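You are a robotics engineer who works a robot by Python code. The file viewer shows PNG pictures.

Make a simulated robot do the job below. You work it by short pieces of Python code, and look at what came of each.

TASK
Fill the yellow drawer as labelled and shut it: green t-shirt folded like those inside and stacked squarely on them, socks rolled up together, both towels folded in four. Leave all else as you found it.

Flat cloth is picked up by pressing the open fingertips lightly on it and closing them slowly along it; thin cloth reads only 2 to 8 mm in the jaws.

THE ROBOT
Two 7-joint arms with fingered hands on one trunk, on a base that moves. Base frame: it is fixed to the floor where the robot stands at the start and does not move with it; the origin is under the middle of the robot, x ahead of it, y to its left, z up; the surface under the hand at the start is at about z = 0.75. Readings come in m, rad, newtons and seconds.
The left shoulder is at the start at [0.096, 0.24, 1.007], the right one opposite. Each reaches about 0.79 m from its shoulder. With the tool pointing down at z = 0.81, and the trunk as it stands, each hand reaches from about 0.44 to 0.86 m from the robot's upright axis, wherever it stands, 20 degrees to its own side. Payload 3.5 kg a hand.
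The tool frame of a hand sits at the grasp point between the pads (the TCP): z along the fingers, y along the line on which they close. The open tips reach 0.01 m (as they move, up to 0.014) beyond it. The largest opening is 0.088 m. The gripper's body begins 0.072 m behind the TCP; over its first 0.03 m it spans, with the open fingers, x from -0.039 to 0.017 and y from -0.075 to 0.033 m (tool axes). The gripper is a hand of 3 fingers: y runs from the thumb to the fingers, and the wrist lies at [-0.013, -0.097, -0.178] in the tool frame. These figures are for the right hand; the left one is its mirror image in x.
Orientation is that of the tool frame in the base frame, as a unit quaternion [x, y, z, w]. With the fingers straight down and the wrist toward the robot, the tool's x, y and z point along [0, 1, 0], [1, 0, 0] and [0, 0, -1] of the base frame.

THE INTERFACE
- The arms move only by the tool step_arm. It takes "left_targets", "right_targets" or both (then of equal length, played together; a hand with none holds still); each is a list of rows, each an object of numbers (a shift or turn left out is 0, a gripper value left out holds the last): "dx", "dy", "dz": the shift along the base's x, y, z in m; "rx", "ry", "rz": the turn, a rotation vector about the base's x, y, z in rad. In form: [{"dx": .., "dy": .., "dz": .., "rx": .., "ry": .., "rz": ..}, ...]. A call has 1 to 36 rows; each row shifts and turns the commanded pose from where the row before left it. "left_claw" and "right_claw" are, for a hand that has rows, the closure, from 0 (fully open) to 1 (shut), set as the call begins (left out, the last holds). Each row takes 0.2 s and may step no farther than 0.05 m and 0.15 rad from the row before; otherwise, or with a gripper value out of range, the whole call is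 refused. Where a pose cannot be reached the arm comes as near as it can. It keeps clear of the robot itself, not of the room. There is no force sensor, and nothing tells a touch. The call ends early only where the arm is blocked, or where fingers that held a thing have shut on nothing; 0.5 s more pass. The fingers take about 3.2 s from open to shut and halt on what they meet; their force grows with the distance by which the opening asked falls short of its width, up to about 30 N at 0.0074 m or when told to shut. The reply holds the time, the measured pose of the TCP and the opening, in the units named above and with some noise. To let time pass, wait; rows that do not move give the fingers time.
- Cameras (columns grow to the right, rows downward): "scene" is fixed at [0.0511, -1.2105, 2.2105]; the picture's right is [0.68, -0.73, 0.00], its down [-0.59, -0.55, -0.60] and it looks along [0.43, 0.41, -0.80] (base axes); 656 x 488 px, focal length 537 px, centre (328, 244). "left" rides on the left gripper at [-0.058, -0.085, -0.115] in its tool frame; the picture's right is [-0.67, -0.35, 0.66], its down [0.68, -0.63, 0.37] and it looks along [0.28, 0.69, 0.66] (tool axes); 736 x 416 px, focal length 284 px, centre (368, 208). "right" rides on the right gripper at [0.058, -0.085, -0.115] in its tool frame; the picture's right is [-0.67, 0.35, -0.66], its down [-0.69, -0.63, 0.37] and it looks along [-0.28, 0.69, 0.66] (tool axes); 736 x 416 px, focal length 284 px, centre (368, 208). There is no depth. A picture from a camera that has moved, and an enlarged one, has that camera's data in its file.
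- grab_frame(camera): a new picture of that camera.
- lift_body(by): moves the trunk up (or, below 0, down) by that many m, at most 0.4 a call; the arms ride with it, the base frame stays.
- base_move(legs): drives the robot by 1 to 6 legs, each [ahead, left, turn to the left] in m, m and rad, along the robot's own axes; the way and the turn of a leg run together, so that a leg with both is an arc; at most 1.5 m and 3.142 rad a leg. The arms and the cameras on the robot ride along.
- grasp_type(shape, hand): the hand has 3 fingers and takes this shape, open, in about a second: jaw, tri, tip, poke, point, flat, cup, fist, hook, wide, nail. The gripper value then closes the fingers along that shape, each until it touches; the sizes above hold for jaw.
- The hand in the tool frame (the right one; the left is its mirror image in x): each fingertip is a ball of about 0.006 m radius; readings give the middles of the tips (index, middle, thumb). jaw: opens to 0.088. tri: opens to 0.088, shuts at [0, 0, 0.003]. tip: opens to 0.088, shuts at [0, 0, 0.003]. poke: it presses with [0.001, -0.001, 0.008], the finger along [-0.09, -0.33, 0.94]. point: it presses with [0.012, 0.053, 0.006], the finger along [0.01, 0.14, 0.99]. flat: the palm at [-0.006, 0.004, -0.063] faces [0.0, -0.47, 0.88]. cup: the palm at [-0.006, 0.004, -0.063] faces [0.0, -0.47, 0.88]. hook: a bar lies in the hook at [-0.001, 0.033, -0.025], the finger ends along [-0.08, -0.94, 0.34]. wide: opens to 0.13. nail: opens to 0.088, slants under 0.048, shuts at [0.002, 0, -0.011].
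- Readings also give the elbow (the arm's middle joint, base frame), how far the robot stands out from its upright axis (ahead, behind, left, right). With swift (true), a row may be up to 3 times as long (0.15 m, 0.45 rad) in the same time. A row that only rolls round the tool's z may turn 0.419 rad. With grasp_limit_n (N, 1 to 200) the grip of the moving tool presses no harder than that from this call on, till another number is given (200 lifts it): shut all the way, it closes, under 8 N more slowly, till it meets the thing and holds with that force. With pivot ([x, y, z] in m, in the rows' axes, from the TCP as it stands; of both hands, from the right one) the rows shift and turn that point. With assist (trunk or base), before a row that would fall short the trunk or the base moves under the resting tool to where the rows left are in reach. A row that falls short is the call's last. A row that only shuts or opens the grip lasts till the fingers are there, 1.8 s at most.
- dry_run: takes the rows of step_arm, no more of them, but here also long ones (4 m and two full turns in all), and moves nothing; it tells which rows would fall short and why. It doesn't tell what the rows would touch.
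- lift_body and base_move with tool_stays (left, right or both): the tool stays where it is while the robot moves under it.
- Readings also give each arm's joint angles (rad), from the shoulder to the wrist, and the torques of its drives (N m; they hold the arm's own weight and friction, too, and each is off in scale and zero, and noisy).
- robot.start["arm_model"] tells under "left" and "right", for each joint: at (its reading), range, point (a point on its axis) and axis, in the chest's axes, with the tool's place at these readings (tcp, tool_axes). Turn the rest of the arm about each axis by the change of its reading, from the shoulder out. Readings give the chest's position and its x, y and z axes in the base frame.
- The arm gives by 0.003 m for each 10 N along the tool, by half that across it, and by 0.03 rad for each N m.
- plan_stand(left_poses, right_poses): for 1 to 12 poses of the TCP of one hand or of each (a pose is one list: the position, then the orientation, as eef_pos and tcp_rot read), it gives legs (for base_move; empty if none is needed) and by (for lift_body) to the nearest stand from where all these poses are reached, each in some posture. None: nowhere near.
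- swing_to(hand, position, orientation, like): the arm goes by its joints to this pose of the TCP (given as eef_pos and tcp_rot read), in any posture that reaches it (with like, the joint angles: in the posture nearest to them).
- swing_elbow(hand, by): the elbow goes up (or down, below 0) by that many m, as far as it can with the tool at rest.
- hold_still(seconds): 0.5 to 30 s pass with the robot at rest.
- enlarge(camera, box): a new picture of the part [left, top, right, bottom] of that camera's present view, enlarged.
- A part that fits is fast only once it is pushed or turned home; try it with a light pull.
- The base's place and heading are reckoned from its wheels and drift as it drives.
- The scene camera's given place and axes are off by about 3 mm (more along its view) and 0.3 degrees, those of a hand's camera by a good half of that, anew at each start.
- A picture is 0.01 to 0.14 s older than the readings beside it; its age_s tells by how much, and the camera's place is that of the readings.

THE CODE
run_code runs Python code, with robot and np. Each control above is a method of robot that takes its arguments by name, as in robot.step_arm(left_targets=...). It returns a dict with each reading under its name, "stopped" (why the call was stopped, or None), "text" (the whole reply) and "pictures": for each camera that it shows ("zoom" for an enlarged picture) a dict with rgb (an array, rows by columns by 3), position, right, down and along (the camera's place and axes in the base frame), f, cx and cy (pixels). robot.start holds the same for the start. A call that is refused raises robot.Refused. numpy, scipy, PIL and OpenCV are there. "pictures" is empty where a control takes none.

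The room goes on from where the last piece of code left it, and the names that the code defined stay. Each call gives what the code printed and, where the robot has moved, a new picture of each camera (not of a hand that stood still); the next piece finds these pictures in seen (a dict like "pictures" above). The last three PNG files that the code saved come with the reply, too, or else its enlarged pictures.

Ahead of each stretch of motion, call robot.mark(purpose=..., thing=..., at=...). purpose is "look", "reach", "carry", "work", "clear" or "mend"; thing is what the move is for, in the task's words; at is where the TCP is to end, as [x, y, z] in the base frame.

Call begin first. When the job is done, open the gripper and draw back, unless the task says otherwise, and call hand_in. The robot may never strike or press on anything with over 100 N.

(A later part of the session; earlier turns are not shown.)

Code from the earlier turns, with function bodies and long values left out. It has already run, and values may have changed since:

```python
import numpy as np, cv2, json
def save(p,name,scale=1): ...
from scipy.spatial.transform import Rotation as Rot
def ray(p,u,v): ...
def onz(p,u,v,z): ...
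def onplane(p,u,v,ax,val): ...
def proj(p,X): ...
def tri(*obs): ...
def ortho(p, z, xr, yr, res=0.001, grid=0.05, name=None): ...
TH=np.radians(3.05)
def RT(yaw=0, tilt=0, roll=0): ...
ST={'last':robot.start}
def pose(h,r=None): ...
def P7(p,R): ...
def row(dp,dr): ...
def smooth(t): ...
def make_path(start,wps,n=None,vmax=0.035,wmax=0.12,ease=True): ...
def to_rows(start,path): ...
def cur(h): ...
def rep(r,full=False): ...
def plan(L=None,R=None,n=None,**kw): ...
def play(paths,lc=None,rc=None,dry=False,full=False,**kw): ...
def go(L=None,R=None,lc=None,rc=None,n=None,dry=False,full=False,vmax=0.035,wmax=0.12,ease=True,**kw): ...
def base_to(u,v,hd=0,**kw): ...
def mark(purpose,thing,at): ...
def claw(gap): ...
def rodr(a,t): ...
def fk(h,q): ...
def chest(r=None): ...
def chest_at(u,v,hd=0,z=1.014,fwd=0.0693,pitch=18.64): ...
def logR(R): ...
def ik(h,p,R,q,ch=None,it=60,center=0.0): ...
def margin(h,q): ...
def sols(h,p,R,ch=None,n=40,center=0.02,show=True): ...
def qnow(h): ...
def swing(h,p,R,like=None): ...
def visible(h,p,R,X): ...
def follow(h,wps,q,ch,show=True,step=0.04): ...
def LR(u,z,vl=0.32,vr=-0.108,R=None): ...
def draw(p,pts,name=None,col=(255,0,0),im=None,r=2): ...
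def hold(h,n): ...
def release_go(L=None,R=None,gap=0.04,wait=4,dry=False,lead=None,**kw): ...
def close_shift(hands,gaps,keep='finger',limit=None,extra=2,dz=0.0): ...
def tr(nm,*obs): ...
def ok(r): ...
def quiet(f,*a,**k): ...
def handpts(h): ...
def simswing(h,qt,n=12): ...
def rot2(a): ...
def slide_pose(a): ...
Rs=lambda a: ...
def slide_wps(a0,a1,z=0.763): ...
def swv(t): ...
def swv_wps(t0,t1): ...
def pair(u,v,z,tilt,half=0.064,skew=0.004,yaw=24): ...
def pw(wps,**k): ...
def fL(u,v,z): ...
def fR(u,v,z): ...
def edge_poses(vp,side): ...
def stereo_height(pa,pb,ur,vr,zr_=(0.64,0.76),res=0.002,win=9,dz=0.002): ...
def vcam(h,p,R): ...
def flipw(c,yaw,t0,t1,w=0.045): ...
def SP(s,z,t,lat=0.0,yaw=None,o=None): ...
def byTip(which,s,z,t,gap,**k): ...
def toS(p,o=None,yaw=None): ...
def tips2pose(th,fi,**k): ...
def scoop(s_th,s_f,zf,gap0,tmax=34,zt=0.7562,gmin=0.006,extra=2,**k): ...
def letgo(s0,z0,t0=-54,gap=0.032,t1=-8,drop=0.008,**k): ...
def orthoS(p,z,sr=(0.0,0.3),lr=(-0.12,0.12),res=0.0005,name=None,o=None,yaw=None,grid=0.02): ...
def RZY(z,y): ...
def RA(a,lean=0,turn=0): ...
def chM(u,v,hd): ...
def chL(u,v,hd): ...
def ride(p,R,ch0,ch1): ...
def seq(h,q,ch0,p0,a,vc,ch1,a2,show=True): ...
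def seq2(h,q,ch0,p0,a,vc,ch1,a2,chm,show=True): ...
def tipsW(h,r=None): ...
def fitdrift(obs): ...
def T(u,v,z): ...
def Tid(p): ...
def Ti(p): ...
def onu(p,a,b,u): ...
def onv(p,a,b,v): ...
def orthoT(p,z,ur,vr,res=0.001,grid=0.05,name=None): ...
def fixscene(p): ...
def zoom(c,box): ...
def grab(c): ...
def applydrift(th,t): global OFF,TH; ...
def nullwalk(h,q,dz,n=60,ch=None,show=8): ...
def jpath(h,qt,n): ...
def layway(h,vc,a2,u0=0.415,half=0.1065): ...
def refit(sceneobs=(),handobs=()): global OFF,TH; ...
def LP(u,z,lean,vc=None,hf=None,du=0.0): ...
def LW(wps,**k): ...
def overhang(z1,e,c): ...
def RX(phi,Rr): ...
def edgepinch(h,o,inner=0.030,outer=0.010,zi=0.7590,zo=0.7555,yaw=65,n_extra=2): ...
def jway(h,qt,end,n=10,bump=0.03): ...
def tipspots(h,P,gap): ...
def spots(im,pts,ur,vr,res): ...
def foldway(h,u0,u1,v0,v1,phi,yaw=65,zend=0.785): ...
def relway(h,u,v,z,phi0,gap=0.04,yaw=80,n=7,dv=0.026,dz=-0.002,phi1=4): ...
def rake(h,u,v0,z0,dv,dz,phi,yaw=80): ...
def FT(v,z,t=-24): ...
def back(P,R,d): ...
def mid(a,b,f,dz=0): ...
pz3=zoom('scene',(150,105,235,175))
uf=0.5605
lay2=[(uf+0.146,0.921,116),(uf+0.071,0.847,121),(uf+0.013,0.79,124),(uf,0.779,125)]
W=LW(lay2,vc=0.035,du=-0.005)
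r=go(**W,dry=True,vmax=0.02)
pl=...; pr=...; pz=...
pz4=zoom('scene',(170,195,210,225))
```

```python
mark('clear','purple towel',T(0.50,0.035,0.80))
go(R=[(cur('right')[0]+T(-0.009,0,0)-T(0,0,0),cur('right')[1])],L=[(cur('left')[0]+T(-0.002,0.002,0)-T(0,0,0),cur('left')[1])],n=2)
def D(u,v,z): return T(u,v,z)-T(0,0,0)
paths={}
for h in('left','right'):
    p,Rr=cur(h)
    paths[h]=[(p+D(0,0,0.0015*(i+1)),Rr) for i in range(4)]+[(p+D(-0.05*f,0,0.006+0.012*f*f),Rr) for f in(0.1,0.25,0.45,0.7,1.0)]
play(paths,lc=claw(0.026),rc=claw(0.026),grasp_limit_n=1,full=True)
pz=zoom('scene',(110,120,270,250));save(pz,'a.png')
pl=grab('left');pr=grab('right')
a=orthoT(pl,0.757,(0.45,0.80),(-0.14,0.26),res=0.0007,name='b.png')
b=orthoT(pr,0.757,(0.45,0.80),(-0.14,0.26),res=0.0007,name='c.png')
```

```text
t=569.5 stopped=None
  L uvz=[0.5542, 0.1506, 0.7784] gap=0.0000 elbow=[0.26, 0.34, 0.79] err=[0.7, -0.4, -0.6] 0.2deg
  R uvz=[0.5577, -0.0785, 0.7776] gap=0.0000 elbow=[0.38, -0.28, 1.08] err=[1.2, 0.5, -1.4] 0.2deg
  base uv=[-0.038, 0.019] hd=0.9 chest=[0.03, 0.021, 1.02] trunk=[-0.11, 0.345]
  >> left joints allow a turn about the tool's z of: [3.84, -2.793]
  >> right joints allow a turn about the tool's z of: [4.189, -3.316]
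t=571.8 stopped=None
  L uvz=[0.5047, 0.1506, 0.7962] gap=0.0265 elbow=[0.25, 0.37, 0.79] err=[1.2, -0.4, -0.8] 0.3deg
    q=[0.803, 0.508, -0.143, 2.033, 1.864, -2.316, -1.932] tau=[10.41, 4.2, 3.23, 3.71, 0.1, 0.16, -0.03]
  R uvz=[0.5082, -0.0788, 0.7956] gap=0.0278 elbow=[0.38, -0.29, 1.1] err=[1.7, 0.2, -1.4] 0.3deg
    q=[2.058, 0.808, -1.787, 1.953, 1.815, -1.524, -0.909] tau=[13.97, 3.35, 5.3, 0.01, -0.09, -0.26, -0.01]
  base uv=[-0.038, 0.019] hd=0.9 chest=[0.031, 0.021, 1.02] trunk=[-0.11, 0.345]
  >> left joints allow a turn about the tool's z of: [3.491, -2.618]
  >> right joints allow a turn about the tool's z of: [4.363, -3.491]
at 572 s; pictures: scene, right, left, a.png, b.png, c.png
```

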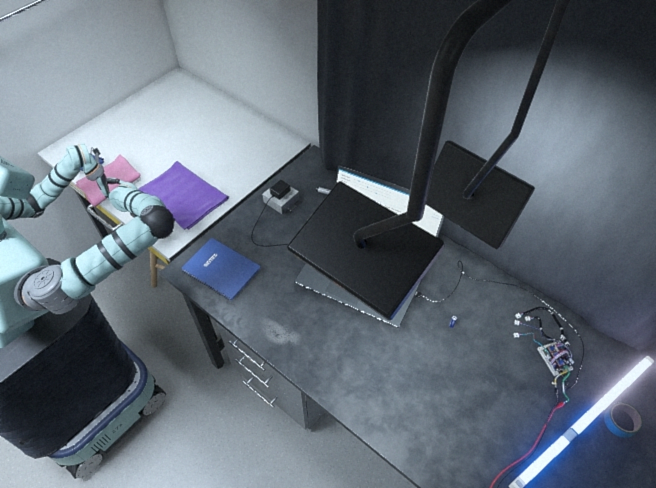

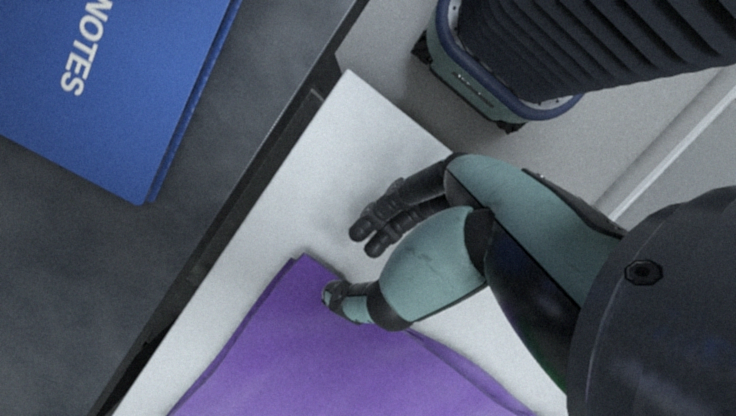

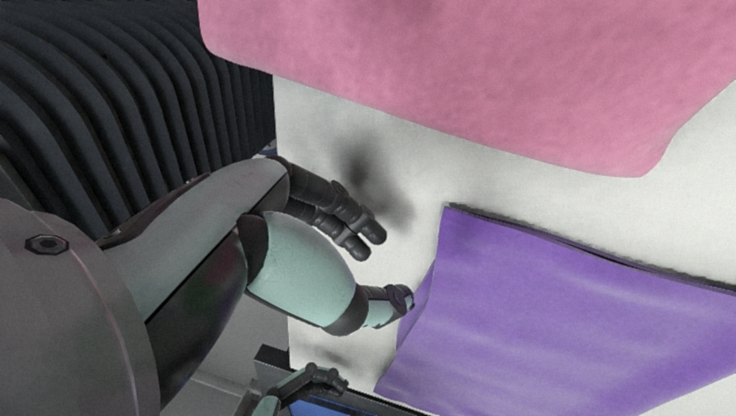

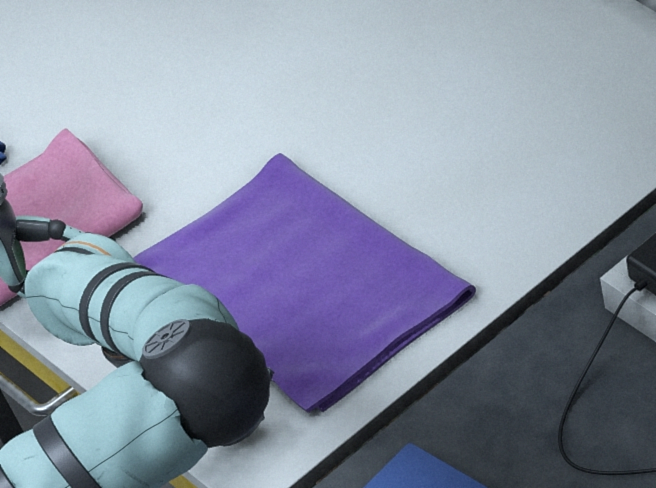

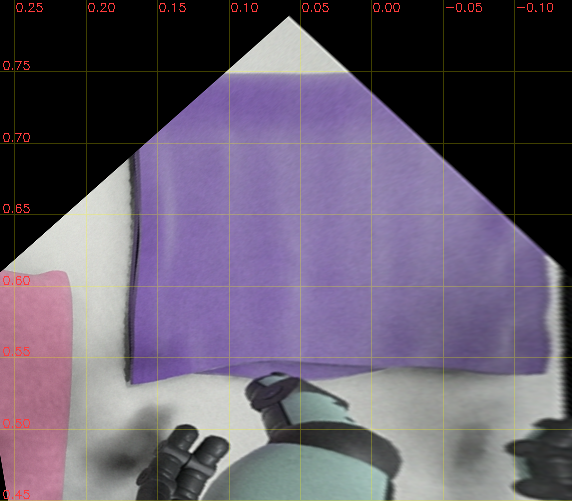

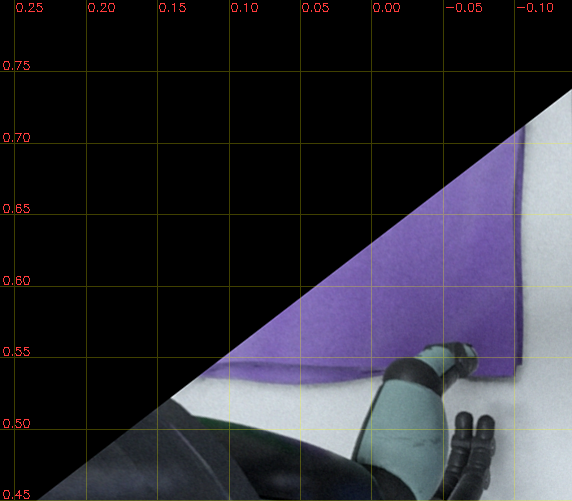

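```python
c=chest();c2=chL(-0.05,0.15,0)
seedR=[1.6,0.9,-1.4,1.7,1.2,-1.4,0.5];seedL=[1.1,0.3,-0.7,1.3,1.2,-1.4,0]
for yaw in(90,80):
    print('yaw',yaw)
    oR=follow('right',[((0.572,0.033,0.79),RT(yaw)),((0.572,0.033,0.757),RT(yaw)),((0.572,0.033,0.92),RT(yaw)),((0.50,0.20,0.93),RT(yaw))],seedR,c)
    oL=follow('left',[((0.715,0.033,0.79),RT(-yaw)),((0.715,0.033,0.757),RT(-yaw)),((0.715,0.033,0.92),RT(-yaw)),((0.643,0.20,0.93),RT(-yaw))],seedL,c)
    follow('right',[((0.447,0.36,0.92),RT(yaw)),((0.447,0.30,0.845),RX(20,RT(yaw))),((0.447,0.25,0.80),RX(40,RT(yaw)))],oR[-1][2],c2)
    follow('left',[((0.59,0.35,0.92),RT(-yaw)),((0.59,0.29,0.845),RX(20,RT(-yaw))),((0.59,0.24,0.80),RX(40,RT(-yaw)))],oL[-1][2],c2)
```

```text
yaw 90
r [0.57 0.03 0.79] e=0.000 m=0.73 [ 1.57  0.61 -1.07  1.2   2.13 -1.32 -0.4 ] elb [ 0.38 -0.27  0.96] wr [ 0.58 -0.06  0.97]
r [0.57 0.03 0.76] e=0.000 m=0.78 [ 1.52  0.58 -1.06  1.17  2.09 -1.28 -0.45] elb [ 0.38 -0.27  0.94] wr [ 0.58 -0.06  0.93]
r [0.57 0.03 0.92] e=0.000 m=0.56 [ 1.77  0.65 -0.97  1.19  2.3  -1.57 -0.2 ] elb [ 0.39 -0.26  1.03] wr [ 0.58 -0.06  1.1 ]
r [0.5  0.2  0.93] e=0.000 m=0.61 [ 1.92  0.29 -1.01  1.11  2.1  -1.44  0.04] elb [ 0.39 -0.15  1.04] wr [0.51 0.1  1.11]
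l [0.72 0.03 0.79] e=0.057 m=0.13 [ 1.76  0.19 -0.36  0.17  1.71 -1.61 -0.91] elb [0.38 0.19 1.  ] wr [0.66 0.14 0.97]
l [0.72 0.03 0.76] e=0.061 m=0.13 [ 1.72  0.17 -0.35  0.17  1.67 -1.55 -0.96] elb [0.38 0.19 0.98] wr [0.66 0.14 0.94]
l [0.72 0.03 0.92] e=0.057 m=0.13 [ 1.95  0.24 -0.04  0.17  1.51 -1.83 -0.72] elb [0.38 0.2  1.07] wr [0.66 0.15 1.09]
l [0.64 0.2  0.93] e=0.040 m=0.03 [ 1.96  0.48  0.41  0.06  1.31 -2.22 -0.74] elb [0.38 0.28 1.09] wr [0.67 0.3  1.11]
r [0.45 0.36 0.92] e=0.000 m=0.62 [ 1.93  0.22 -1.01  1.18  2.01 -1.41  0.17] elb [ 0.37 -0.    1.03] wr [0.46 0.26 1.1 ]
r [0.45 0.3  0.84] e=0.000 m=0.62 [ 1.92  0.22 -1.18  1.18  2.08 -1.64  0.27] elb [ 0.37 -0.    1.02] wr [0.46 0.27 1.05]
r [0.45 0.25 0.8 ] e=0.000 m=0.55 [ 1.94  0.15 -1.35  1.08  2.19 -1.89  0.37] elb [0.36 0.02 1.02] wr [0.46 0.29 1.  ]
l [0.59 0.35 0.92] e=0.047 m=0.03 [ 1.95  0.53  0.4   0.06  1.42 -2.37 -0.66] elb [0.37 0.42 1.08] wr [0.66 0.45 1.1 ]
l [0.59 0.29 0.84] e=0.051 m=0.03 [ 1.74  0.46  0.46  0.06  1.59 -2.15 -0.91] elb [0.38 0.42 1.01] wr [0.66 0.45 0.97]
l [0.59 0.24 0.8 ] e=0.047 m=0.03 [ 1.58  0.38  0.57  0.06  1.78 -2.06 -1.11] elb [0.37 0.41 0.95] wr [0.64 0.43 0.86]
yaw 80
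r [0.57 0.03 0.79] e=0.000 m=0.87 [ 1.57  0.66 -1.1   1.31  1.99 -1.2  -0.18] elb [ 0.38 -0.28  0.97] wr [ 0.57 -0.06  0.97]
r [0.57 0.03 0.76] e=0.000 m=0.92 [ 1.51  0.63 -1.1   1.28  1.94 -1.16 -0.23] elb [ 0.38 -0.28  0.95] wr [ 0.57 -0.06  0.93]
r [0.57 0.03 0.92] e=0.000 m=0.68 [ 1.77  0.71 -1.01  1.3   2.18 -1.45 -0.02] elb [ 0.39 -0.28  1.03] wr [ 0.57 -0.06  1.1 ]
r [0.5  0.2  0.93] e=0.000 m=0.73 [ 1.94  0.34 -1.08  1.21  1.99 -1.35  0.27] elb [ 0.39 -0.16  1.05] wr [0.5  0.1  1.11]
l [0.72 0.03 0.79] e=0.044 m=0.10 [ 1.77  0.18 -0.32  0.14  1.6  -1.5  -0.82] elb [0.38 0.19 1.  ] wr [0.66 0.14 0.97]
l [0.72 0.03 0.76] e=0.048 m=0.10 [ 1.73  0.16 -0.31  0.14  1.56 -1.44 -0.87] elb [0.38 0.19 0.99] wr [0.66 0.14 0.94]
l [0.72 0.03 0.92] e=0.044 m=0.10 [ 1.97  0.23 -0.01  0.14  1.39 -1.72 -0.63] elb [0.38 0.2  1.07] wr [0.66 0.14 1.09]
l [0.64 0.2  0.93] e=0.027 m=0.03 [ 1.96  0.48  0.28  0.06  1.36 -2.1  -0.67] elb [0.38 0.28 1.09] wr [0.67 0.3  1.11]
r [0.45 0.36 0.92] e=0.000 m=0.66 [ 1.96  0.26 -1.08  1.27  1.91 -1.34  0.4 ] elb [ 0.37 -0.01  1.04] wr [0.44 0.26 1.1 ]
r [0.45 0.3  0.84] e=0.000 m=0.66 [ 1.95  0.26 -1.24  1.27  1.99 -1.57  0.48] elb [ 0.37 -0.01  1.03] wr [0.44 0.27 1.05]
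r [0.45 0.25 0.8 ] e=0.000 m=0.58 [ 1.97  0.18 -1.41  1.17  2.1  -1.82  0.55] elb [0.37 0.01 1.03] wr [0.44 0.29 1.  ]
l [0.59 0.35 0.92] e=0.060 m=0.03 [ 1.95  0.54  0.27  0.06  1.45 -2.24 -0.61] elb [0.37 0.42 1.08] wr [0.66 0.45 1.1 ]
l [0.59 0.29 0.84] e=0.065 m=0.03 [ 1.74  0.47  0.36  0.06  1.63 -2.03 -0.84] elb [0.38 0.42 1.01] wr [0.66 0.45 0.97]
l [0.59 0.24 0.8 ] e=0.061 m=0.03 [ 1.57  0.38  0.47  0.06  1.84 -1.95 -1.04] elb [0.37 0.41 0.95] wr [0.64 0.43 0.86]
at 572 s; pictures: none, as the robot has not moved
```

```python
def RP(pitch,Rr): return Rot.from_euler('z',TH)*Rot.from_euler('y',-np.radians(pitch))*Rot.from_euler('z',-TH)*Rr
def HR(h,phi=0,pitch=0,yaw=85): return RX(phi,RP(pitch,RT(yaw if h=='right' else -yaw)))
def ev(h,wps,q,ch):
    o=follow(h,wps,q,ch,show=False)
    return 'e%.3f m%.2f q2min%.2f q4[%.2f %.2f] elbv[%.2f %.2f]'%(max(a[0] for a in o),min(a[1] for a in o),min(a[2][1] for a in o),min(a[2][3] for a in o),max(a[2][3] for a in o),min(a[3][3][1] for a in o),max(a[3][3][1] for a in o)),o[-1][2]
for far in('left','right'):
    near='right' if far=='left' else 'left';sd=dict(left=seedL,right=seedR)
    for st,pit in[((-0.038,0.019,0.9),12),((-0.038,0.019,0.9),22),((0.04,0.08,0),0),((0.02,0.10,0),10),((0.0,0.12,0),12),((-0.03,0.14,0),10),((-0.06,0.14,0),10)]:
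        cc=chL(*st);s=''
        a1,qf=ev(far,[((0.715,0.033,0.757),HR(far,0,pit)),((0.715,0.033,0.92),HR(far,0,pit))],sd[far],cc)
        a2,qn=ev(near,[((0.572,0.033,0.757),HR(near)),((0.572,0.033,0.92),HR(near))],sd[near],cc)
        b1,_=ev(far,[((0.59,0.345,0.92),HR(far,-12,pit)),((0.59,0.24,0.80),HR(far,-38,pit))],sd[far],cc)
        b2,_=ev(near,[((0.447,0.355,0.92),HR(near,-12)),((0.447,0.25,0.80),HR(near,-38))],sd[near],cc)
        print('far',far,st,pit,'\n   pinch far',a1,'| near',a2,'\n   lay   far',b1,'| near',b2)
```

```text
far left (-0.038, 0.019, 0.9) 12 
   pinch far e0.025 m0.33 q2min0.20 q4[0.36 0.36] elbv[0.20 0.21] | near e0.000 m0.60 q2min0.62 q4[1.24 1.25] elbv[-0.28 -0.27] 
   lay   far e0.000 m0.58 q2min0.82 q4[1.28 1.47] elbv[0.39 0.46] | near e0.000 m0.31 q2min-0.09 q4[0.79 1.47] elbv[-0.21 -0.04]
far left (-0.038, 0.019, 0.9) 22 
   pinch far e0.000 m0.39 q2min0.22 q4[0.42 0.53] elbv[0.21 0.22] | near e0.000 m0.60 q2min0.62 q4[1.24 1.25] elbv[-0.28 -0.27] 
   lay   far e0.000 m0.71 q2min0.85 q4[1.45 1.63] elbv[0.41 0.48] | near e0.000 m0.31 q2min-0.09 q4[0.79 1.47] elbv[-0.21 -0.04]
far left (0.04, 0.08, 0) 0 
   pinch far e0.000 m0.40 q2min0.14 q4[0.43 0.47] elbv[0.24 0.24] | near e0.000 m0.58 q2min0.92 q4[1.72 1.73] elbv[-0.31 -0.31] 
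   lay   far e0.000 m0.36 q2min0.84 q4[1.61 1.66] elbv[0.44 0.54] | near e0.000 m0.56 q2min0.15 q4[1.48 1.92] elbv[-0.22 -0.06]
far left (0.02, 0.1, 0) 10 
   pinch far e0.000 m0.48 q2min0.13 q4[0.51 0.56] elbv[0.26 0.26] | near e0.000 m0.53 q2min0.93 q4[1.65 1.65] elbv[-0.29 -0.29] 
   lay   far e0.000 m0.56 q2min0.79 q4[1.68 1.68] elbv[0.45 0.55] | near e0.000 m0.61 q2min0.22 q4[1.49 1.90] elbv[-0.21 -0.06]
far left (0.0, 0.12, 0) 12 
   pinch far e0.013 m0.03 q2min0.01 q4[0.06 0.13] elbv[0.23 0.23] | near e0.000 m0.49 q2min0.94 q4[1.56 1.56] elbv[-0.27 -0.27] 
   lay   far e0.000 m0.64 q2min0.71 q4[1.58 1.63] elbv[0.45 0.55] | near e0.000 m0.64 q2min0.27 q4[1.50 1.87] elbv[-0.21 -0.06]
far left (-0.03, 0.14, 0) 10 
   pinch far e0.055 m0.07 q2min-0.02 q4[0.10 0.10] elbv[0.24 0.25] | near e0.000 m0.45 q2min0.90 q4[1.40 1.41] elbv[-0.25 -0.24] 
   lay   far e0.000 m0.66 q2min0.59 q4[1.35 1.45] elbv[0.43 0.54] | near e0.000 m0.72 q2min0.32 q4[1.46 1.79] elbv[-0.19 -0.05]
far left (-0.06, 0.14, 0) 10 
   pinch far e0.083 m0.07 q2min-0.01 q4[0.10 0.10] elbv[0.25 0.25] | near e0.000 m0.45 q2min0.81 q4[1.21 1.22] elbv[-0.22 -0.22] 
   lay   far e0.000 m0.71 q2min0.52 q4[1.17 1.28] elbv[0.41 0.52] | near e0.000 m0.70 q2min0.30 q4[1.32 1.66] elbv[-0.17 -0.04]
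far right (-0.038, 0.019, 0.9) 12 
   pinch far e0.030 m0.34 q2min0.27 q4[0.37 0.37] elbv[-0.16 -0.16] | near e0.000 m0.76 q2min0.43 q4[1.23 1.24] elbv[0.30 0.30] 
   lay   far e0.055 m0.03 q2min-0.27 q4[0.06 0.11] elbv[-0.06 0.00] | near e0.000 m0.23 q2min1.09 q4[1.77 1.99] elbv[0.46 0.53]
far right (-0.038, 0.019, 0.9) 22 
   pinch far e0.000 m0.42 q2min0.29 q4[0.46 0.55] elbv[-0.18 -0.17] | near e0.000 m0.76 q2min0.43 q4[1.23 1.24] elbv[0.30 0.30] 
   lay   far e0.051 m0.03 q2min-0.26 q4[0.06 0.15] elbv[-0.05 0.01] | near e0.000 m0.23 q2min1.09 q4[1.77 1.99] elbv[0.46 0.53]
far right (0.04, 0.08, 0) 0 
   pinch far e0.000 m0.55 q2min0.52 q4[0.79 0.80] elbv[-0.19 -0.19] | near e0.000 m0.82 q2min0.41 q4[1.57 1.58] elbv[0.35 0.36] 
   lay   far e0.000 m0.45 q2min0.05 q4[0.80 1.35] elbv[-0.17 -0.03] | near e0.000 m0.20 q2min1.05 q4[2.17 2.27] elbv[0.50 0.60]
far right (0.02, 0.1, 0) 10 
   pinch far e0.000 m0.64 q2min0.61 q4[0.93 0.94] elbv[-0.20 -0.20] | near e0.000 m0.75 q2min0.35 q4[1.42 1.44] elbv[0.35 0.35] 
   lay   far e0.000 m0.56 q2min0.15 q4[1.00 1.45] elbv[-0.18 -0.04] | near e0.000 m0.28 q2min0.97 q4[2.13 2.17] elbv[0.50 0.61]
far right (0.0, 0.12, 0) 12 
   pinch far e0.000 m0.65 q2min0.59 q4[0.81 0.83] elbv[-0.17 -0.17] | near e0.000 m0.68 q2min0.28 q4[1.26 1.27] elbv[0.34 0.34] 
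   lay   far e0.000 m0.60 q2min0.20 q4[1.02 1.42] elbv[-0.16 -0.03] | near e0.000 m0.33 q2min0.90 q4[2.06 2.07] elbv[0.50 0.61]
far right (-0.03, 0.14, 0) 10 
   pinch far e0.008 m0.07 q2min0.42 q4[0.10 0.32] elbv[-0.10 -0.07] | near e0.000 m0.59 q2min0.19 q4[1.00 1.02] elbv[0.33 0.33] 
   lay   far e0.000 m0.59 q2min0.19 q4[0.85 1.25] elbv[-0.13 -0.01] | near e0.000 m0.38 q2min0.82 q4[1.91 1.97] elbv[0.49 0.61]
far right (-0.06, 0.14, 0) 10 
   pinch far e0.044 m0.35 q2min0.45 q4[0.38 0.38] elbv[-0.10 -0.10] | near e0.000 m0.52 q2min0.12 q4[0.73 0.75] elbv[0.30 0.30] 
   lay   far e0.000 m0.46 q2min0.06 q4[0.49 1.05] elbv[-0.11 0.03] | near e0.000 m0.40 q2min0.78 q4[1.78 1.85] elbv[0.48 0.60]
at 572 s; pictures: none, as the robot has not moved
```

```python
ST2=(0.045,0.08,0.0);cc=chL(*ST2);c=chest()
pitL=6
qR2,e,_=ik('right',T(0.572,0.033,0.815),HR('right'),seedR,cc,it=80,center=0.004)
qL2,e2,_=ik('left',T(0.712,0.033,0.815),HR('left',0,pitL),seedL,cc,it=80,center=0.004)
print(np.round(qR2,2),e,np.round(qL2,2),e2)
n=10
wl=jpath('left',qL2,n);wr=jpath('right',qR2,n)
wl=jway('left',qL2,wl[-1],n,0.025);wr=jway('right',qR2,wr[-1],n,0.025)
cp,cR=c
for i in range(n):
    a=(smooth(np.arange(1,n+1)/n)*0.5+0.5*np.arange(1,n+1)/n)[i]
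    ql=qnow('left')+(qL2-qnow('left'))*a;qr=qnow('right')+(qR2-qnow('right'))*a
    PL=Ti(fk('left',ql)[2]@cR.T+cp);PR=Ti(fk('right',qr)[2]@cR.T+cp)
    print(i,'L',np.round(Ti(wl[i][0]),3),'wr',np.round(PL[5],2),'el',np.round(PL[3],2),'| R',np.round(Ti(wr[i][0]),3),'wr',np.round(PR[5],2),'el',np.round(PR[3],2))
r=go(L=wl,R=wr,dry=True,vmax=0.04,wmax=0.14)
```

```text
[ 1.53  0.96 -1.09  1.78  2.04 -1.19 -0.08] 7.740869159655473e-09 [ 1.56  0.28 -0.56  0.88  1.71 -1.57 -0.38] 1.4963566022748755e-07
0 L [0.514 0.138 0.806] wr [0.45 0.23 0.96] el [0.26 0.36 0.79] | R [ 0.502 -0.074  0.804] wr [ 0.42 -0.03  0.98] el [ 0.38 -0.29  1.09]
1 L [0.53  0.122 0.811] wr [0.47 0.22 0.96] el [0.28 0.35 0.8 ] | R [ 0.496 -0.066  0.807] wr [ 0.43 -0.03  0.98] el [ 0.38 -0.3   1.08]
2 L [0.547 0.103 0.816] wr [0.5  0.2  0.97] el [0.3  0.34 0.82] | R [ 0.491 -0.057  0.811] wr [ 0.44 -0.04  0.98] el [ 0.38 -0.31  1.07]
3 L [0.563 0.081 0.819] wr [0.52 0.18 0.97] el [0.31 0.32 0.83] | R [ 0.486 -0.047  0.814] wr [ 0.45 -0.04  0.99] el [ 0.38 -0.32  1.06]
4 L [0.578 0.059 0.822] wr [0.55 0.16 0.97] el [0.33 0.31 0.85] | R [ 0.483 -0.038  0.817] wr [ 0.46 -0.05  0.99] el [ 0.37 -0.33  1.04]
5 L [0.591 0.037 0.824] wr [0.57 0.14 0.98] el [0.35 0.29 0.87] | R [ 0.481 -0.031  0.82 ] wr [ 0.47 -0.07  1.  ] el [ 0.37 -0.34  1.03]
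6 L [0.603 0.018 0.826] wr [0.58 0.12 0.98] el [0.36 0.27 0.89] | R [ 0.482 -0.025  0.823] wr [ 0.47 -0.08  1.  ] el [ 0.37 -0.35  1.02]
7 L [0.614 0.002 0.827] wr [0.6  0.1  0.99] el [0.37 0.26 0.91] | R [ 0.484 -0.021  0.825] wr [ 0.48 -0.09  1.  ] el [ 0.36 -0.35  1.01]
8 L [ 0.623 -0.01   0.827] wr [0.61 0.09 1.  ] el [0.37 0.24 0.93] | R [ 0.487 -0.02   0.826] wr [ 0.49 -0.11  1.  ] el [ 0.36 -0.36  1.  ]
9 L [ 0.63  -0.017  0.825] wr [0.61 0.08 1.  ] el [0.38 0.23 0.94] | R [ 0.49  -0.019  0.824] wr [ 0.49 -0.12  1.  ] el [ 0.35 -0.37  0.99]
dry 18 rows: every row is in reach
left fingertips at the last pose, as now bent (base frame): [[0.634, -0.009, 0.821], [0.648, -0.007, 0.823], [0.633, 0.03, 0.821]]
right fingertips at the last pose, as now bent (base frame): [[0.491, 0.021, 0.82], [0.505, 0.021, 0.82], [0.496, -0.018, 0.821]]
at 572 s; pictures: scene
```

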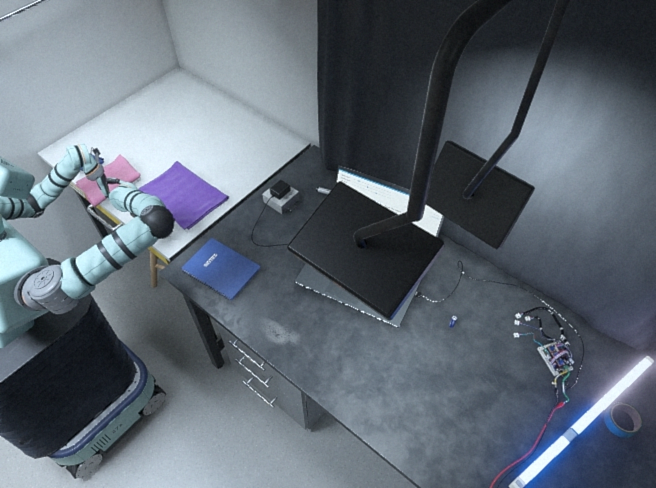

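```python
mark('reach','purple towel',T(0.572,0.033,0.76))
go(L=wl,R=wr,lc=claw(0.045),rc=claw(0.045),vmax=0.04,wmax=0.14,full=True)
print(np.round(Ti(ST['last']['left_elbow']),3))
if ST['last']['left_elbow'][2]>0.85:
    base_to(*ST2)
    pz=zoom('scene',(70,110,250,245));save(pz,'a.png')
    pl=grab('left');pr=grab('right')
    a=orthoT(pl,0.757,(0.45,0.80),(-0.14,0.26),res=0.0007,name='b.png')
    b=orthoT(pr,0.757,(0.38,0.80),(-0.14,0.42),res=0.0008,name='c.png')
```

```text
t=576.6 stopped=None
  L uvz=[0.6321, -0.0185, 0.8246] gap=0.0429 elbow=[0.37, 0.21, 0.93] err=[1.7, -1.0, -0.7] 0.3deg
    q=[1.518, 0.182, -0.318, 0.895, 1.539, -1.724, -0.358] tau=[16.58, 3.18, 2.95, 4.83, 0.19, 0.3, 0.04]
  R uvz=[0.4912, -0.0182, 0.8231] gap=0.0437 elbow=[0.35, -0.36, 1.07] err=[0.8, 1.2, -1.1] 0.2deg
    q=[1.864, 1.035, -1.543, 1.805, 2.192, -0.853, -0.267] tau=[13.58, 3.49, 6.29, -0.02, 0.11, 0.27, 0.0]
  base uv=[-0.038, 0.019] hd=0.9 chest=[0.031, 0.021, 1.02] trunk=[-0.11, 0.345]
  >> left joints allow a turn about the tool's z of: [0.349, -1.396]
  >> right joints allow a turn about the tool's z of: [0.349, -1.222]
[0.369 0.215 0.926]
t=578.3 stopped=None
  L uvz=[0.7142, 0.0303, 0.8252] gap=0.0429 elbow=[0.46, 0.27, 0.93]
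  R uvz=[0.5733, 0.0328, 0.8232] gap=0.0437 elbow=[0.43, -0.31, 1.07]
  base uv=[0.046, 0.08] hd=-0.2 chest=[0.114, 0.081, 1.02] trunk=[-0.109, 0.346]
at 578 s; pictures: scene, right, left, a.png, b.png, c.png
```

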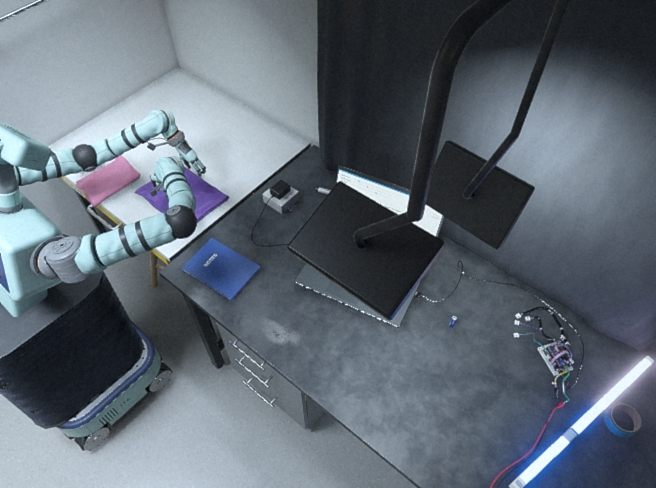

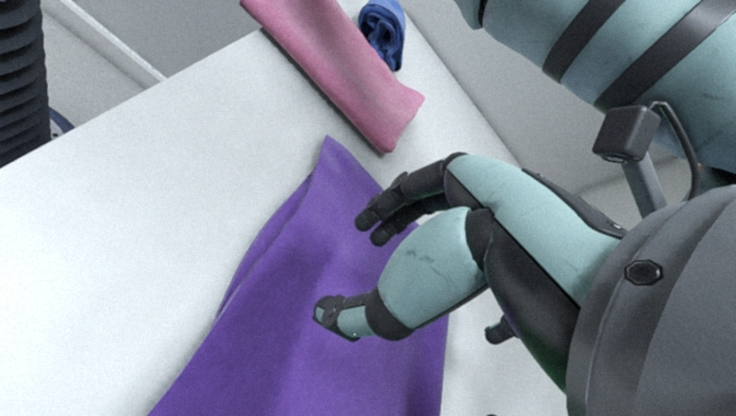

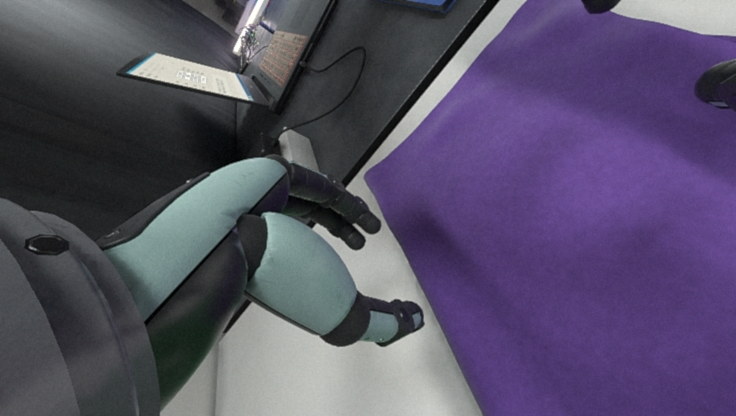

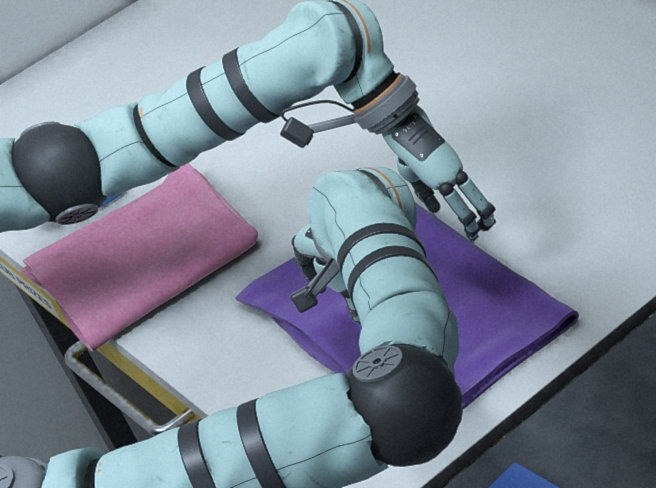

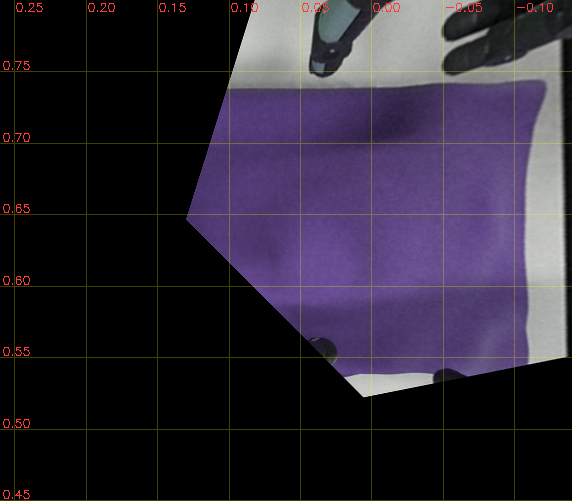

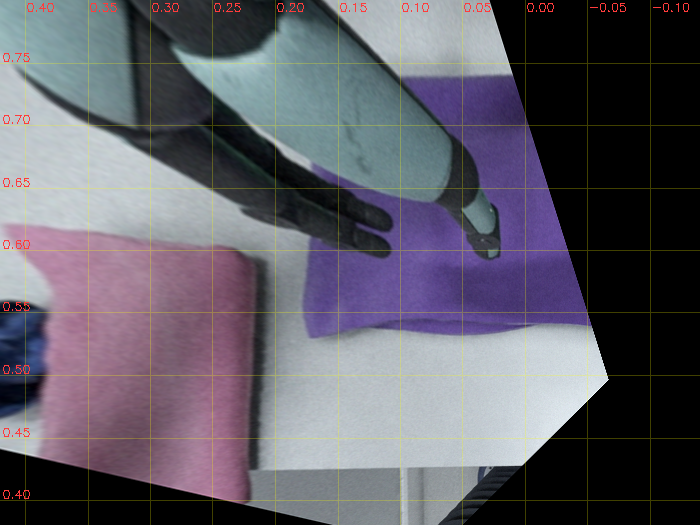

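```python
pk={k:np.round(Ti(onz(pz,*xy,z)),3) for k,(xy,z) in dict(nl=((25,262),0.764),nr=((90,348),0.762),fr=((258,233),0.772),fl=((188,166),0.776)).items()};print(pk)
PR_=(T(0.570,0.033,0.7615),HR('right'));PL_=(T(0.712,0.033,0.7620),HR('left',0,pitL))
r=go(L=[PL_],R=[PR_],dry=True,vmax=0.018)
if ok(r):
    mark('reach','purple towel',PR_[0])
    go(L=[PL_],R=[PR_],vmax=0.018,full=True)
    r=play({'left':[PL_]*10,'right':[PR_]*10},lc=1,rc=1,grasp_limit_n=14,full=True)
    pz=zoom('scene',(120,130,250,235));save(pz,'a.png')
```

```text
{'nl': array([0.426, 0.367, 0.764]), 'nr': array([0.401, 0.222, 0.762]), 'fr': array([0.601, 0.211, 0.772]), 'fl': array([0.613, 0.341, 0.776])}
dry 5 rows: every row is in reach
left fingertips at the last pose, as now bent (base frame): [[0.713, 0.038, 0.758], [0.728, 0.04, 0.76], [0.71, 0.095, 0.758]]
right fingertips at the last pose, as now bent (base frame): [[0.569, 0.086, 0.758], [0.583, 0.087, 0.758], [0.572, 0.029, 0.759]]
t=579.8 stopped=None
  L uvz=[0.7114, 0.0328, 0.7647] gap=0.0432 elbow=[0.45, 0.27, 0.9] err=[-0.6, -0.2, 2.7] 0.5deg
    q=[1.424, 0.155, -0.337, 0.866, 1.459, -1.597, -0.48] tau=[13.19, 2.0, 1.77, 2.75, -0.19, -0.18, -0.03]
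  R uvz=[0.5697, 0.0332, 0.7642] gap=0.0439 elbow=[0.43, -0.3, 1.03] err=[-0.3, 0.2, 2.7] 0.4deg
    q=[1.737, 0.983, -1.559, 1.77, 2.084, -0.766, -0.318] tau=[9.69, 2.67, 3.37, 0.34, -0.07, -0.51, -0.11]
  base uv=[0.046, 0.08] hd=-0.2 chest=[0.112, 0.081, 1.02] trunk=[-0.109, 0.346]
  >> left joints allow a turn about the tool's z of: [0.175, -1.396]
  >> right joints allow a turn about the tool's z of: [0.175, -1.571]
t=584.1 stopped=None
  L uvz=[0.7111, 0.033, 0.7651] gap=0.0060 elbow=[0.45, 0.27, 0.9] err=[-0.9, -0.0, 3.1] 0.3deg
    q=[1.424, 0.155, -0.337, 0.866, 1.461, -1.6, -0.475] tau=[13.12, 2.88, 1.88, 3.17, -0.49, 0.01, -0.08]
  R uvz=[0.5709, 0.0344, 0.765] gap=0.0010 elbow=[0.43, -0.3, 1.03] err=[0.9, 1.4, 3.5] 0.4deg
    q=[1.735, 0.981, -1.552, 1.765, 2.093, -0.771, -0.328] tau=[9.58, 2.79, 2.68, 1.29, 0.06, -0.66, -0.02]
  base uv=[0.046, 0.08] hd=-0.2 chest=[0.112, 0.081, 1.02] trunk=[-0.109, 0.346]
  >> left joints allow a turn about the tool's z of: [0.175, -1.396]
  >> right joints allow a turn about the tool's z of: [0.175, -1.571]
at 584 s; pictures: scene, right, left, a.png
```

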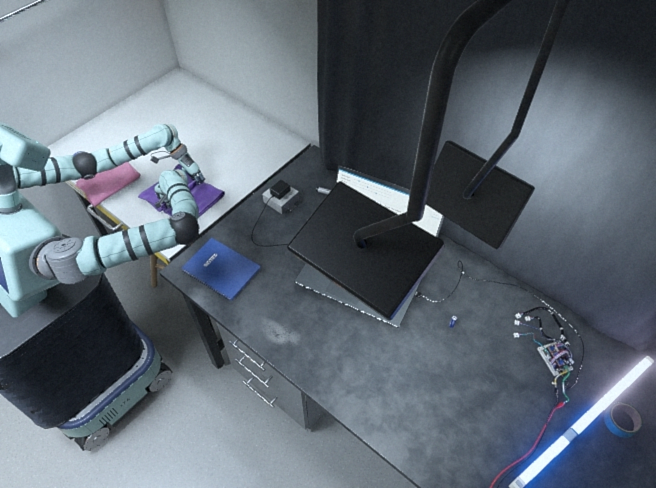

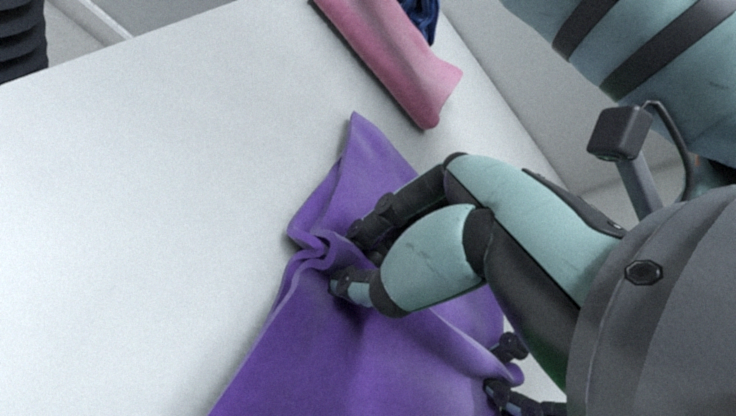

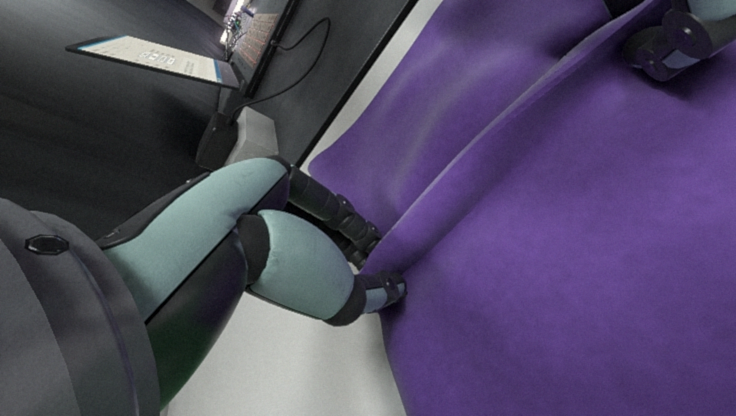

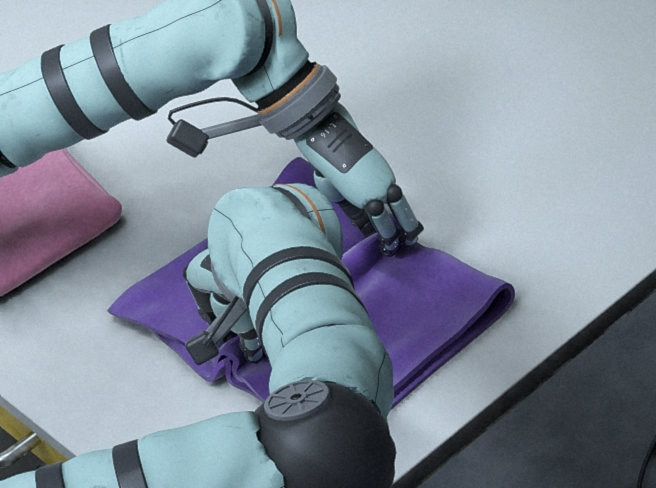

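```python
p1=zoom('right',(265,195,405,315));save(p1,'a.png')
p2=zoom('scene',(152,190,185,215));save(p2,'b.png')
print(ST['last']['right_fingertips'],ST['last']['left_fingertips'])
```

```text
[[0.0073, 0.0039, 0.0034], [-0.0092, 0.0041, 0.003], [0.0001, -0.0139, 0.0035]] [[-0.0045, 0.0056, 0.0028], [0.0084, 0.0061, 0.0021], [-0.0001, -0.0129, 0.0026]]
at 584 s; pictures: a.png, b.png
```

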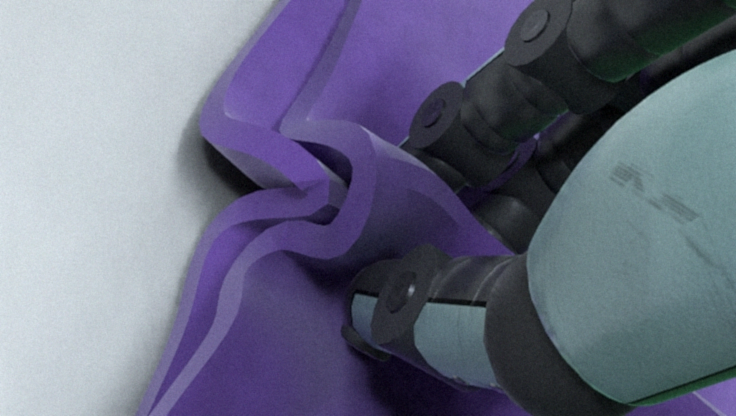

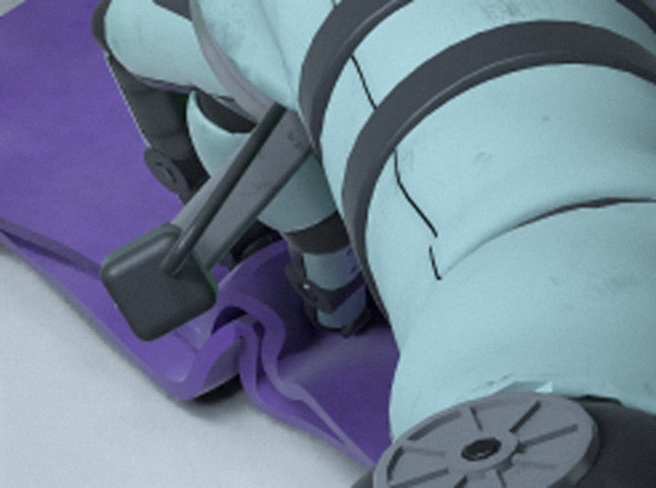

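```python
def both(un,v,z,phi,dvf=0.0,sep=0.142):
    return (T(un+sep,v+dvf,z),HR('left',phi,pitL)),(T(un,v,z),HR('right',phi))
def BW(wps,**k):
    a=[both(*w,**k) for w in wps];return dict(L=[x[0] for x in a],R=[x[1] for x in a])
W=BW([(0.570,0.033,0.80,0),(0.565,0.036,0.87,0),(0.545,0.075,0.925,-3)])
r=go(**W,dry=True,vmax=0.02)
if ok(r):
    mark('work','purple towel',W['R'][-1][0])
    go(**W,vmax=0.02,full=True)
    pz=zoom('scene',(90,100,250,235));save(pz,'a.png')
```

```text
dry 11 rows: every row is in reach
left fingertips at the last pose, as now bent (base frame): [[0.684, 0.101, 0.921], [0.697, 0.103, 0.922], [0.685, 0.12, 0.923]]
right fingertips at the last pose, as now bent (base frame): [[0.539, 0.103, 0.922], [0.555, 0.102, 0.922], [0.545, 0.086, 0.921]]
t=586.8 stopped=None
  L uvz=[0.6865, 0.0754, 0.9245] gap=0.0057 elbow=[0.47, 0.31, 0.96] err=[-0.5, 0.4, -0.5] 0.3deg
    q=[1.58, 0.333, -0.318, 1.161, 1.808, -2.065, 0.012] tau=[17.05, 3.42, 3.74, 3.69, -0.08, 0.27, -0.06]
  R uvz=[0.5458, 0.0753, 0.9247] gap=0.0008 elbow=[0.42, -0.29, 1.12] err=[0.8, 0.3, -0.3] 0.3deg
    q=[2.054, 1.035, -1.473, 1.854, 2.335, -0.942, -0.105] tau=[12.51, 2.94, 6.58, -0.21, 0.29, 0.37, 0.02]
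  base uv=[0.046, 0.08] hd=-0.2 chest=[0.114, 0.081, 1.021] trunk=[-0.109, 0.346]
  >> left joints allow a turn about the tool's z of: [0.524, -1.571]
  >> right joints allow a turn about the tool's z of: [2.618, -1.047]
at 587 s; pictures: scene, right, left, a.png
```

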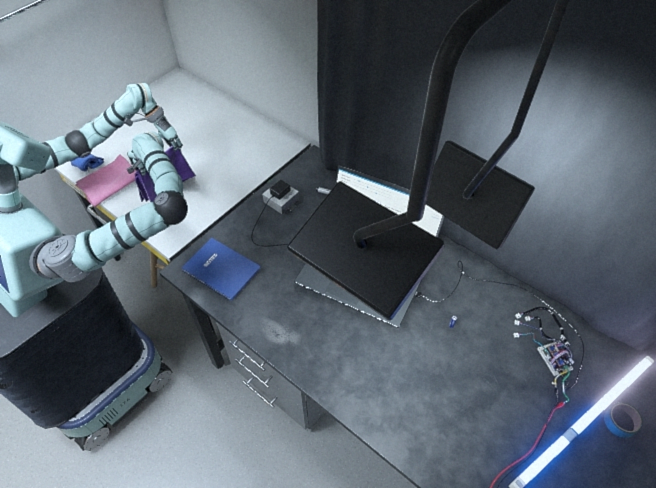

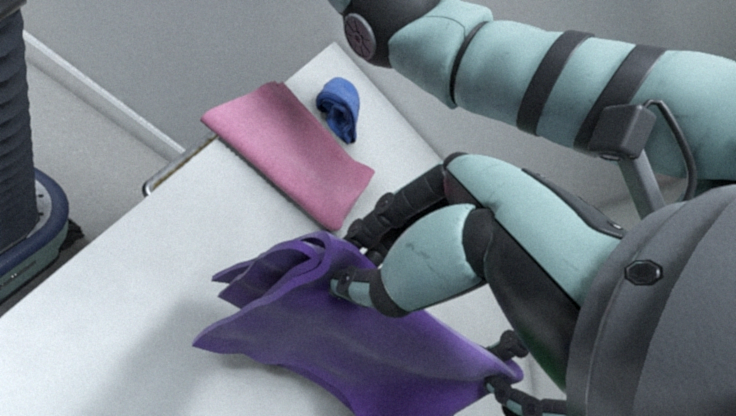

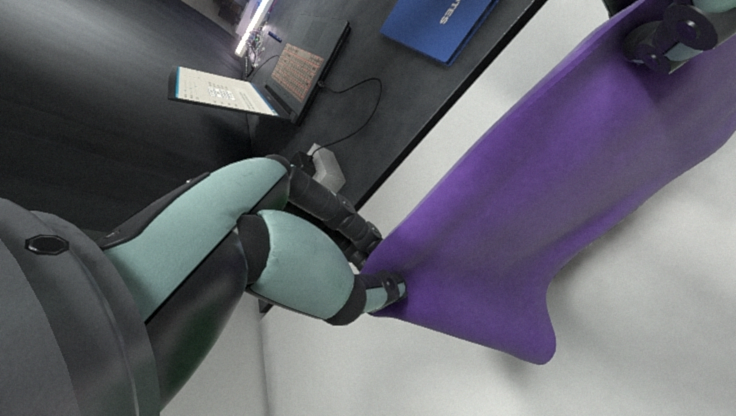

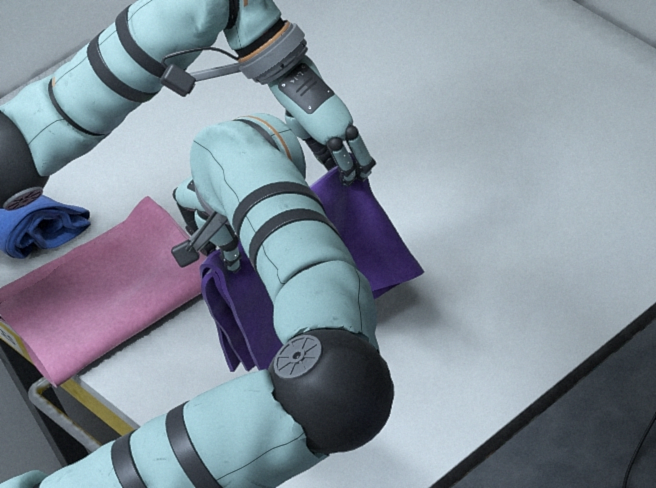

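```python
pl=grab('left');pr=grab('right')
p2=zoom('scene',(128,160,178,215));save(p2,'a.png')
p1=zoom('right',(170,200,390,380));save(p1,'b.png')
for z in(0.80,0.81):
    print(z,'near',[np.round(Ti(onz(pr,*xy,z)),3).tolist() for xy in[(193,345),(212,278),(219,296)]],'scene',[np.round(Ti(onz(pz,*xy,z)),3).tolist() for xy in[(232,372),(247,371),(423,272)]],'farL',np.round(Ti(onz(pl,548,362,z)),3))
tr('pink nr',(pr,200,121),(pz,54,387));tr('pink fl',(pr,374,171),(pz,148,197))
a=orthoT(pz,0.768,(0.36,0.68),(0.15,0.52),res=0.0006,name='c.png')
```

```text
0.8 near [[0.521, 0.032, 0.8], [0.504, 0.075, 0.8], [0.516, 0.067, 0.8]] scene [[0.509, 0.066, 0.8], [0.519, 0.056, 0.8], [0.716, 0.026, 0.8]] farL [0.681 0.14  0.8  ]
0.81 near [[0.519, 0.031, 0.81], [0.503, 0.072, 0.81], [0.515, 0.064, 0.81]] scene [[0.506, 0.057, 0.81], [0.516, 0.047, 0.81], [0.711, 0.017, 0.81]] farL [0.678 0.14  0.81 ]
pink nr [0.3995 0.2206 0.7595] [0.0002, 0.0002]
pink fl [0.601  0.3263 0.7972] [0.0042, 0.0042]
at 589 s; pictures: a.png, b.png, c.png
```

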